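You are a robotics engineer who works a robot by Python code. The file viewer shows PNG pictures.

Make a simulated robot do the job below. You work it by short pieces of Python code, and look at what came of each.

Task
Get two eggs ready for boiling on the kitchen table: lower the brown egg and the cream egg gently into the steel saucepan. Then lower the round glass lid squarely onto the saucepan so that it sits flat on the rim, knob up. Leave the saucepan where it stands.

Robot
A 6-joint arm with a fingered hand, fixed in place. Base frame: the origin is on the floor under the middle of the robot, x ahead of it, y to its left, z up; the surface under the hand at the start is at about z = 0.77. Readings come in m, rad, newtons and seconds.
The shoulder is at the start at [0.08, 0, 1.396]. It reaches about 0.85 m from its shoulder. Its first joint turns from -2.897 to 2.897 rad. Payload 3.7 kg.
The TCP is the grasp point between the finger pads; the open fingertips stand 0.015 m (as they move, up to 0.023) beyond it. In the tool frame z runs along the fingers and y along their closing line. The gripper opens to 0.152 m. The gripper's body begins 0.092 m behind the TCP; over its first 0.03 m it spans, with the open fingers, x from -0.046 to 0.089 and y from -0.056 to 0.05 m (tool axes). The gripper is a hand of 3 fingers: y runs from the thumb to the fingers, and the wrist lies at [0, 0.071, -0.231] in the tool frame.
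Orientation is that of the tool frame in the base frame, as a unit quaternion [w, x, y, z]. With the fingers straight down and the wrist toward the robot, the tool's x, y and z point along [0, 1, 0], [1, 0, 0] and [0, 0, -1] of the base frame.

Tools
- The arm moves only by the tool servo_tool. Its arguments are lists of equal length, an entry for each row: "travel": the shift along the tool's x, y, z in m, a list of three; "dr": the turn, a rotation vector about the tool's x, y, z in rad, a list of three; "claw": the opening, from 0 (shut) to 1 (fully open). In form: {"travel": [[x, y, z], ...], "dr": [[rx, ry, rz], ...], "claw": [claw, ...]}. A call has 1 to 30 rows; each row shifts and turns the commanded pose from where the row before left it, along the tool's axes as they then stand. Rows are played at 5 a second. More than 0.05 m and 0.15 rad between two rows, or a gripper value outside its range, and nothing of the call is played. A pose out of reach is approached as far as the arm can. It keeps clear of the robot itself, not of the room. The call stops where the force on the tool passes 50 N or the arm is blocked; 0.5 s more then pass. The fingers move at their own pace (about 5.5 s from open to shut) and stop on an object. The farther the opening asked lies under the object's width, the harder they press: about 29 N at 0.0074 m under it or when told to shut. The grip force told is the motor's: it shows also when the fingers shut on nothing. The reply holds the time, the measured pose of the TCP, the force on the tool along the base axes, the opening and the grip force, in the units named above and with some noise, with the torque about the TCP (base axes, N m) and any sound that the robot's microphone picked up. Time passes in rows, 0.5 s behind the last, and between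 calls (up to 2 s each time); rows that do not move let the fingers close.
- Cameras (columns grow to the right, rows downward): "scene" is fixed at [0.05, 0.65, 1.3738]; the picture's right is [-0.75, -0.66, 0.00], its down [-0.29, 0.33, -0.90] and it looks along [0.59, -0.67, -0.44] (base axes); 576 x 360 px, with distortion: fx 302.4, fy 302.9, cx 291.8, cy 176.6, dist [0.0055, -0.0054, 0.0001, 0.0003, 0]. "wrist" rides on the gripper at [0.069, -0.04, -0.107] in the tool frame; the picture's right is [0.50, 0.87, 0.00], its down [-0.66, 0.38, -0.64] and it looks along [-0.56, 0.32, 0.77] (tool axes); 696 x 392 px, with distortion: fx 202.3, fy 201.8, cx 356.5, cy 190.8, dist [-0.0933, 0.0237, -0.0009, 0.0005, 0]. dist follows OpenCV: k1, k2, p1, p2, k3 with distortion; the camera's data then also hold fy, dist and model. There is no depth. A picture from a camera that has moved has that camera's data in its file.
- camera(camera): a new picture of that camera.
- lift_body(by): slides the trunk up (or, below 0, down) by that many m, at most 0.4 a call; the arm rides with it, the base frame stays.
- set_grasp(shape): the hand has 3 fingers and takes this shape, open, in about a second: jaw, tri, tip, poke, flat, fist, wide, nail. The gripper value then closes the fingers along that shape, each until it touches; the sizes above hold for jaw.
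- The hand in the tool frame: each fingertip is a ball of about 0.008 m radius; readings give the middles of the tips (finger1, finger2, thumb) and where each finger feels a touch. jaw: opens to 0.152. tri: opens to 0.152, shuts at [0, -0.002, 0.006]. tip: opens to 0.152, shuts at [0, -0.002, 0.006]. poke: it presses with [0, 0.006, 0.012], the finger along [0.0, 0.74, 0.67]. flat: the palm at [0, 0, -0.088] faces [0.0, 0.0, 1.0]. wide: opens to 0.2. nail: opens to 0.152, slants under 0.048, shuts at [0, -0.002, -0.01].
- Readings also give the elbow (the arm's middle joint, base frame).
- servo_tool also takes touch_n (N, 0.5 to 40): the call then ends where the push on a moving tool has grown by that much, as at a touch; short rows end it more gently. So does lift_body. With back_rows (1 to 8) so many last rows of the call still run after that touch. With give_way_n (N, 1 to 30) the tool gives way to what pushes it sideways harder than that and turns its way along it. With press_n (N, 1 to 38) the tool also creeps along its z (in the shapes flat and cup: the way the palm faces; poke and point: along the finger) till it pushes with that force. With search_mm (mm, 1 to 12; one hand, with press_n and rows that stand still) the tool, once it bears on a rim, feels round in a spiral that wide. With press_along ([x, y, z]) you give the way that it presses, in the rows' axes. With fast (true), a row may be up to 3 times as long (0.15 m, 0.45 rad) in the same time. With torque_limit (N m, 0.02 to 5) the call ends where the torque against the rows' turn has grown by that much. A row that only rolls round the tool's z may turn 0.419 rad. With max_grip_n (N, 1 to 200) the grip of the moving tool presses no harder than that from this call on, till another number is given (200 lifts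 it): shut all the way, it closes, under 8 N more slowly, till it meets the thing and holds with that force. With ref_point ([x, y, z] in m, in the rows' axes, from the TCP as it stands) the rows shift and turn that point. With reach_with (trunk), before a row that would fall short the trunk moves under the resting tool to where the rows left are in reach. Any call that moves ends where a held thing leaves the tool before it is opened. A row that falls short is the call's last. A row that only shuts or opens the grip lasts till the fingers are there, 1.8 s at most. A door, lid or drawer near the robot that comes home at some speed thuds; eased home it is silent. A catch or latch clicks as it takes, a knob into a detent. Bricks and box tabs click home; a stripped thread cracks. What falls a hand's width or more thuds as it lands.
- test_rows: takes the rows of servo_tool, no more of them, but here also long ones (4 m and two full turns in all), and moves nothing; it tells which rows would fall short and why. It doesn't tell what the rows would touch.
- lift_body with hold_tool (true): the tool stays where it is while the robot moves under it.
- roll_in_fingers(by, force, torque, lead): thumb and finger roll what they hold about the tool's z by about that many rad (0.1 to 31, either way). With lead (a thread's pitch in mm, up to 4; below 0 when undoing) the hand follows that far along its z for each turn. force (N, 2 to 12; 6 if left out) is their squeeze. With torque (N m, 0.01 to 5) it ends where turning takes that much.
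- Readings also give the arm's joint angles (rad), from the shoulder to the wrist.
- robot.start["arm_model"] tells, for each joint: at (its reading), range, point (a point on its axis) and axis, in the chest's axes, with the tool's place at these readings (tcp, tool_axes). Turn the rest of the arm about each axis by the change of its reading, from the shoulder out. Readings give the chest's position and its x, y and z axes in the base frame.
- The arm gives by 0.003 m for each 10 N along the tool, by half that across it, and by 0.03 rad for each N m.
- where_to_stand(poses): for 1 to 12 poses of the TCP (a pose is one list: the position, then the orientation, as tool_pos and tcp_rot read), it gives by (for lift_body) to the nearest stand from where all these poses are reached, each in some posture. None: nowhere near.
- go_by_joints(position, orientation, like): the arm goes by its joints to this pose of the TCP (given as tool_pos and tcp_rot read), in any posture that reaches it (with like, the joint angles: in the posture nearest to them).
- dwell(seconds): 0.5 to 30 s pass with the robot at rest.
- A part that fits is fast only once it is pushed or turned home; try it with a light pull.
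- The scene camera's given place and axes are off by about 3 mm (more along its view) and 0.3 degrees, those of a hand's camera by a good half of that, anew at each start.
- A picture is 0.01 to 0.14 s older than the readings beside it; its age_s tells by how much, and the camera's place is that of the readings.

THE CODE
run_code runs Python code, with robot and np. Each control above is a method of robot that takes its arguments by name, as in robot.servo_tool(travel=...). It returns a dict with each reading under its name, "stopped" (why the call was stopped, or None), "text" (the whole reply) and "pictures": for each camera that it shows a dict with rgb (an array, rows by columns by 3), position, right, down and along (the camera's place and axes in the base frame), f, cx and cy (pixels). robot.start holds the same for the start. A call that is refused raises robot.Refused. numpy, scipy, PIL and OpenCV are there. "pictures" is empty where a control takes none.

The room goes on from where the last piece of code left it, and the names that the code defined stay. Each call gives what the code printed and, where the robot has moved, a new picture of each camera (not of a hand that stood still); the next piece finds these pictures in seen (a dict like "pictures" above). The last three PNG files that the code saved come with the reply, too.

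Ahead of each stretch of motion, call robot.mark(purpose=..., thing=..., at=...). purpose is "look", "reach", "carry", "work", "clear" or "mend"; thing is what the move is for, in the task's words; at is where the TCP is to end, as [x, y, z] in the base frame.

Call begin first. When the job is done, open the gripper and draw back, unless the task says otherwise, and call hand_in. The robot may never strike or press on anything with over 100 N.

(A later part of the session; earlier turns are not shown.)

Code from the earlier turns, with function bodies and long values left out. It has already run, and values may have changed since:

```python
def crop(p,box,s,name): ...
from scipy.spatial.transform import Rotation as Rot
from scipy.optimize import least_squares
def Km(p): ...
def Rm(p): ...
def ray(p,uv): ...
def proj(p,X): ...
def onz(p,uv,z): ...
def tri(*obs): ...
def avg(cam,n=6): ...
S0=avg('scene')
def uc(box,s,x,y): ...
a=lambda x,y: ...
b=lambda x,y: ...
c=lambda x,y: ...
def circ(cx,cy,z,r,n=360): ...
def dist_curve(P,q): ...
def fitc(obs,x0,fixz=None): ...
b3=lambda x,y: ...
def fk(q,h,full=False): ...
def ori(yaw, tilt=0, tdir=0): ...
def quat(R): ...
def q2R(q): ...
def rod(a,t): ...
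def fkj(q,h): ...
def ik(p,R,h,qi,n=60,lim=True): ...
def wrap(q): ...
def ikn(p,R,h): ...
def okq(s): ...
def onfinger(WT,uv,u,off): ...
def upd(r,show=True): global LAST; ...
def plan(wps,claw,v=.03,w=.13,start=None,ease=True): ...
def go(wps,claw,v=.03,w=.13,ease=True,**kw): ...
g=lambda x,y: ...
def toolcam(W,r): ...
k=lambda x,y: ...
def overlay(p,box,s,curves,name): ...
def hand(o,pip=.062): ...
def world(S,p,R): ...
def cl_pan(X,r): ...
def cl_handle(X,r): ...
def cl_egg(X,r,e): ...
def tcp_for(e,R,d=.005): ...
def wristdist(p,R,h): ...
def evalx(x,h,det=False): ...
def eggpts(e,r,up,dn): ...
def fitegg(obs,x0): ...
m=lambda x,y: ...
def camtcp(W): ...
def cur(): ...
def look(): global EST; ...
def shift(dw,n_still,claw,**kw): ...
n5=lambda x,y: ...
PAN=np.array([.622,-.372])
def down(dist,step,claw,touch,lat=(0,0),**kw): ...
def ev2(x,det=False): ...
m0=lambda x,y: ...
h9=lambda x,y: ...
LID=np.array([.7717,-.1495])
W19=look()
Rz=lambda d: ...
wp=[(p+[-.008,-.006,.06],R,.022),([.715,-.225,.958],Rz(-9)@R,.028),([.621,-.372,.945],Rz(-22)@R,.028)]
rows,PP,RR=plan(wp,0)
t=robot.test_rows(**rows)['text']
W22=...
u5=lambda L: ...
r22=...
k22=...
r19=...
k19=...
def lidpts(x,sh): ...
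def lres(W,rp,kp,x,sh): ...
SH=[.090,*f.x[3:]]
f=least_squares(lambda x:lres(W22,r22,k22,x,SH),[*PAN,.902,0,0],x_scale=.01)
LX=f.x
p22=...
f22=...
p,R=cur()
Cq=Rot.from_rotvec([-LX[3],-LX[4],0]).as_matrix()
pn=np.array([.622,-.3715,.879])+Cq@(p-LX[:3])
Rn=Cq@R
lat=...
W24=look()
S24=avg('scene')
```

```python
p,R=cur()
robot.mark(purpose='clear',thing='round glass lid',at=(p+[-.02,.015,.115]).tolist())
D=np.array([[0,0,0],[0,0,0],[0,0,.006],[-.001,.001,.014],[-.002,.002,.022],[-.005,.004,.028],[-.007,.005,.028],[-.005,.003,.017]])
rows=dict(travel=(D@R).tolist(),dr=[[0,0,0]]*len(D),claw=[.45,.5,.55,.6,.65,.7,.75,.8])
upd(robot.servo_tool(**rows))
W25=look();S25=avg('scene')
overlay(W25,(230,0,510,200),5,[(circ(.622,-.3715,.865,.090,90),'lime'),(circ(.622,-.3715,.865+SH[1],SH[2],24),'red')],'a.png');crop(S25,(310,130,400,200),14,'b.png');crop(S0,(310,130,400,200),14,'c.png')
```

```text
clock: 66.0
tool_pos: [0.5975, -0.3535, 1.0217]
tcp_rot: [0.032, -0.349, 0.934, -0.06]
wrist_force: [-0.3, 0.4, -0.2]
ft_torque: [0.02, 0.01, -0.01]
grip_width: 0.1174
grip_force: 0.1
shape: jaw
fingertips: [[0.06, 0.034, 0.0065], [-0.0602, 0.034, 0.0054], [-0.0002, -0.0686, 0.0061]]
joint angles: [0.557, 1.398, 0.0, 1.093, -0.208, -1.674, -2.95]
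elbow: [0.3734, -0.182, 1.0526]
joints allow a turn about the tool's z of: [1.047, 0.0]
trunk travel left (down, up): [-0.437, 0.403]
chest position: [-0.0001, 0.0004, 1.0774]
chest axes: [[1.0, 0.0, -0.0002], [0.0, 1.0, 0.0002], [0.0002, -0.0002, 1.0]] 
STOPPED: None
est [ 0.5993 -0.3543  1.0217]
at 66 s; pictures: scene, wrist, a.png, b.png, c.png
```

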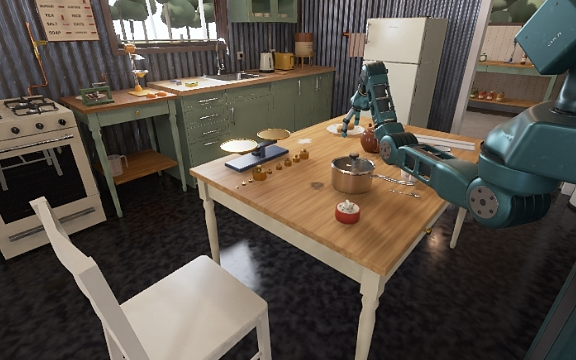

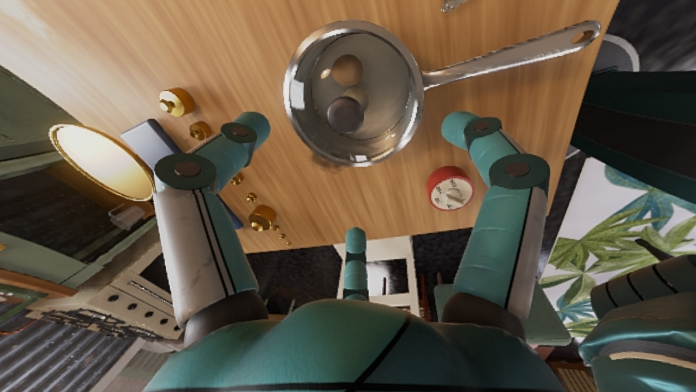

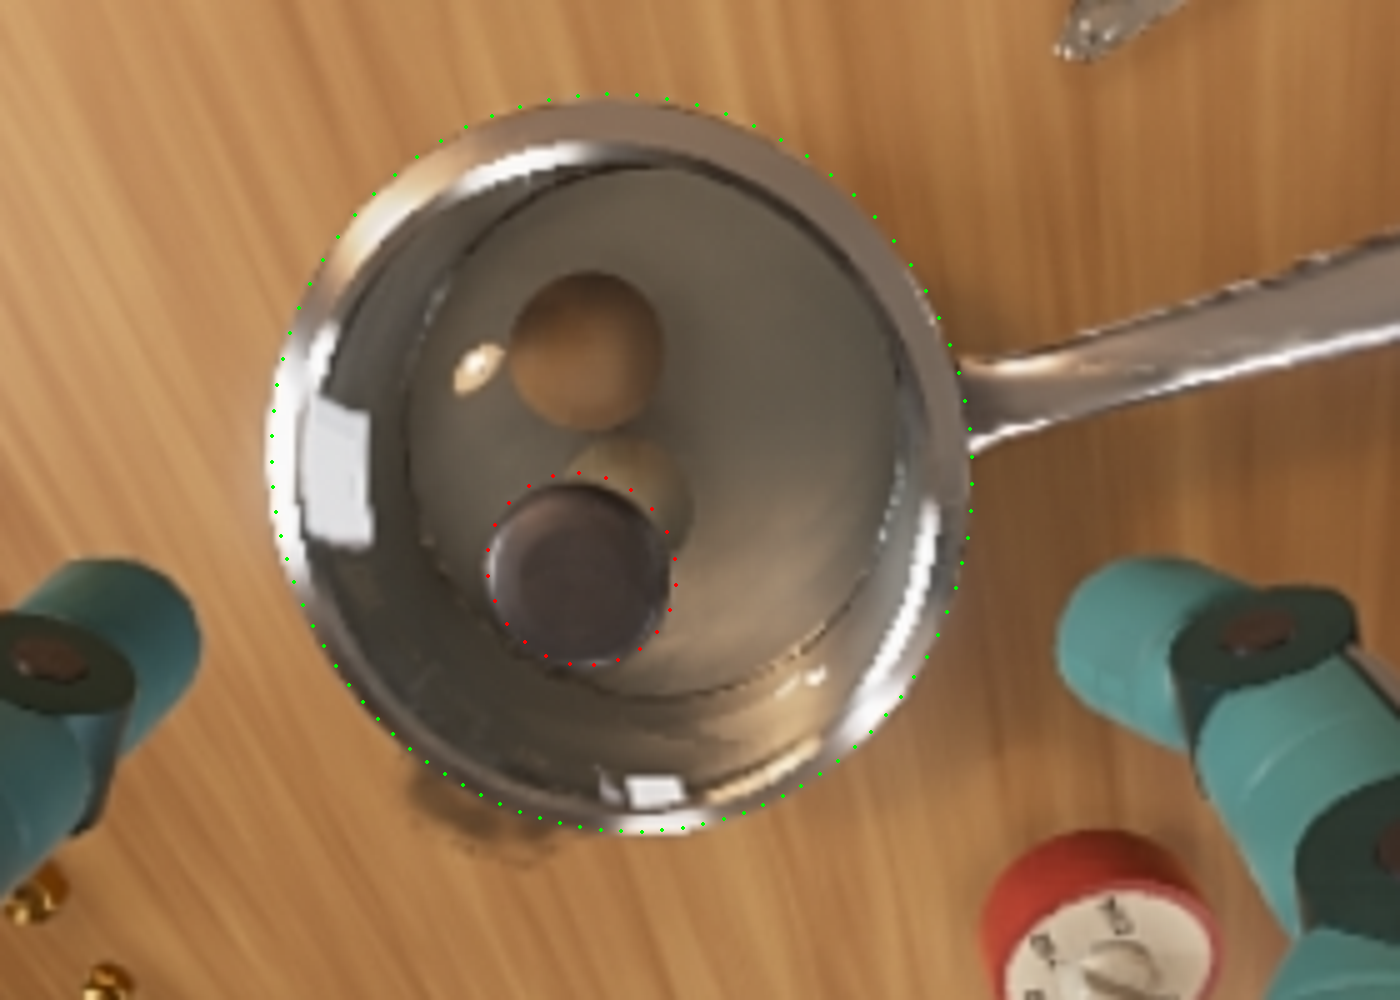

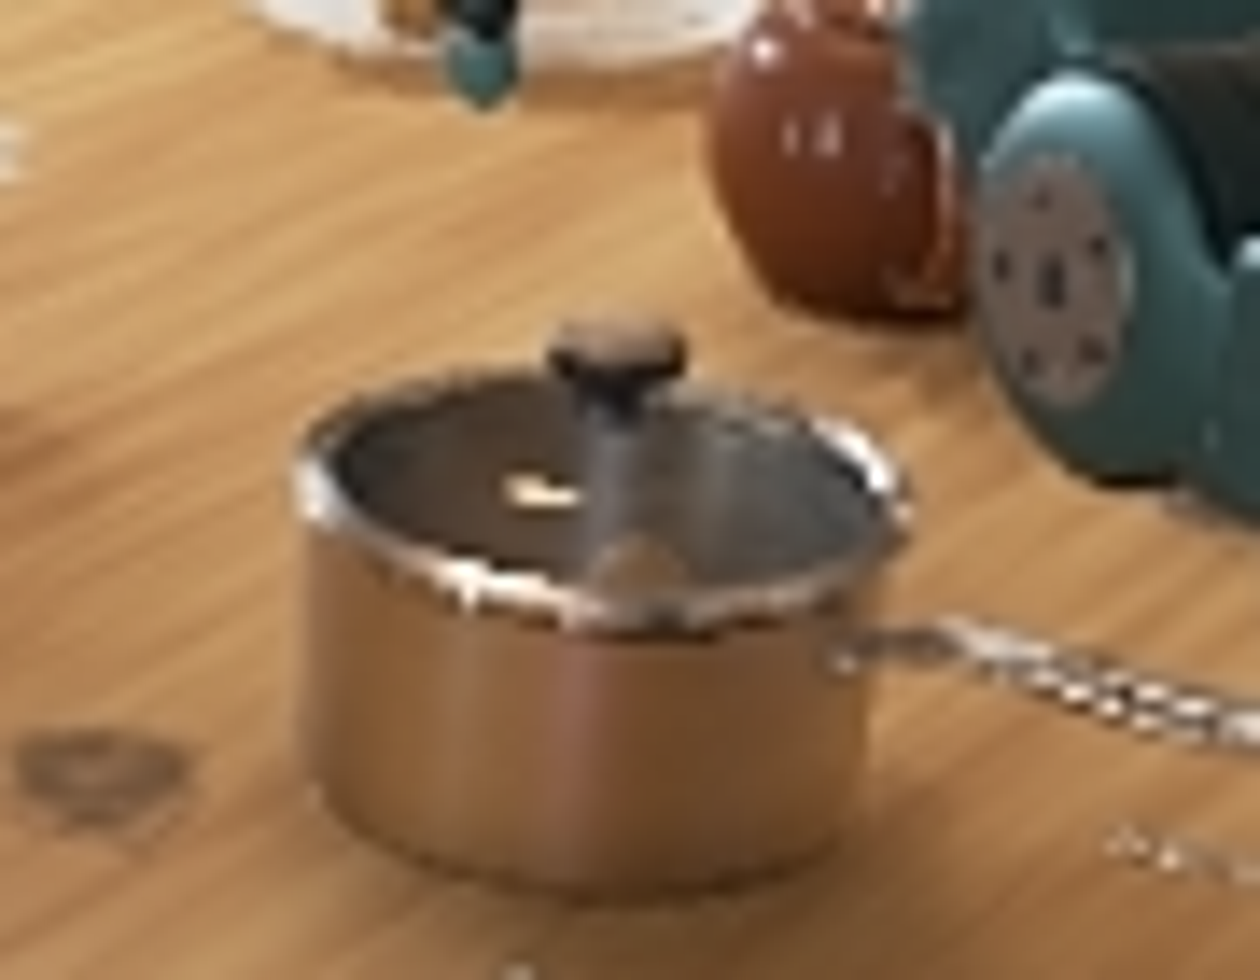

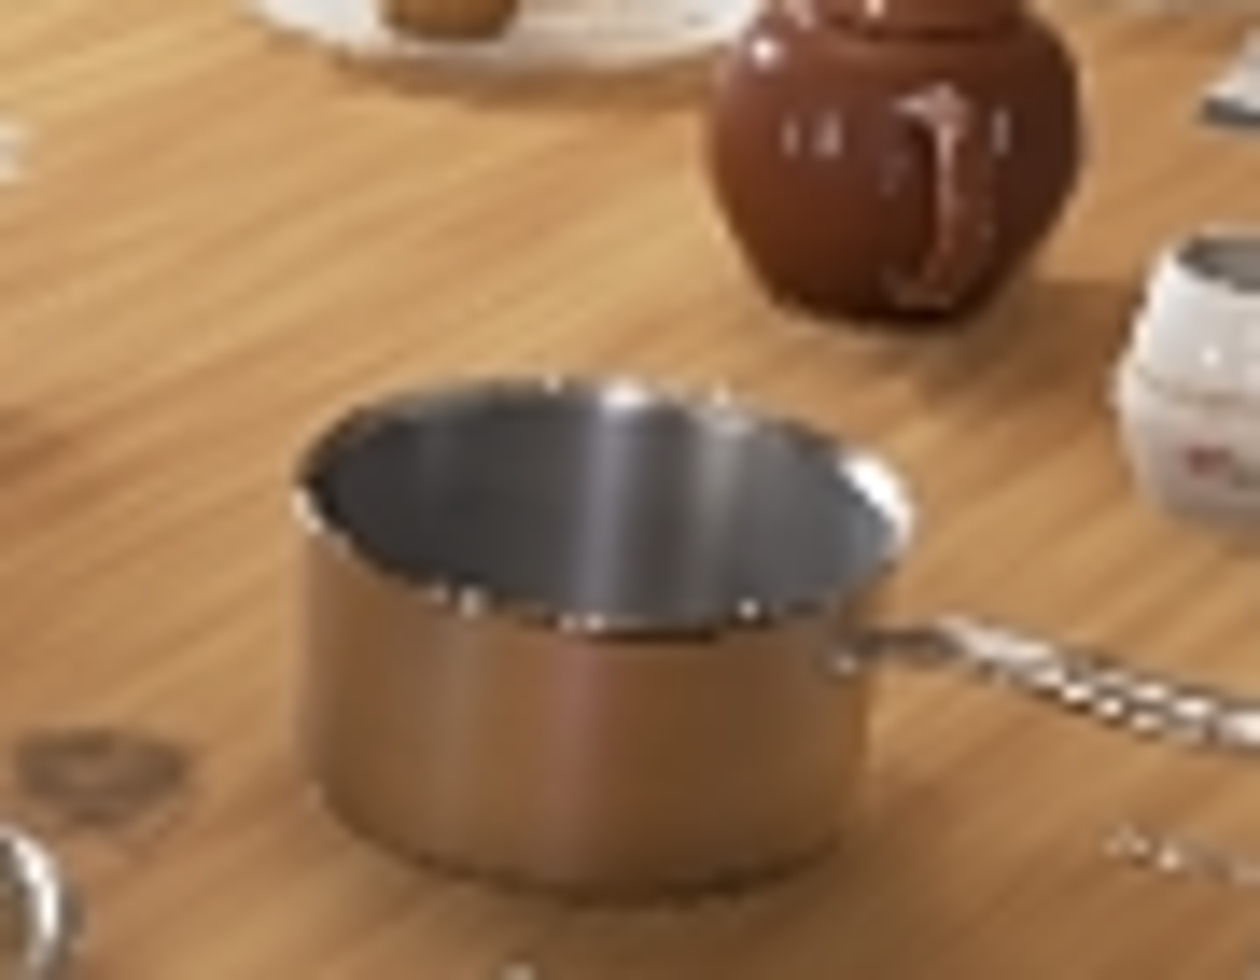

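Request:
hand_in()

```text
Handed in.
```

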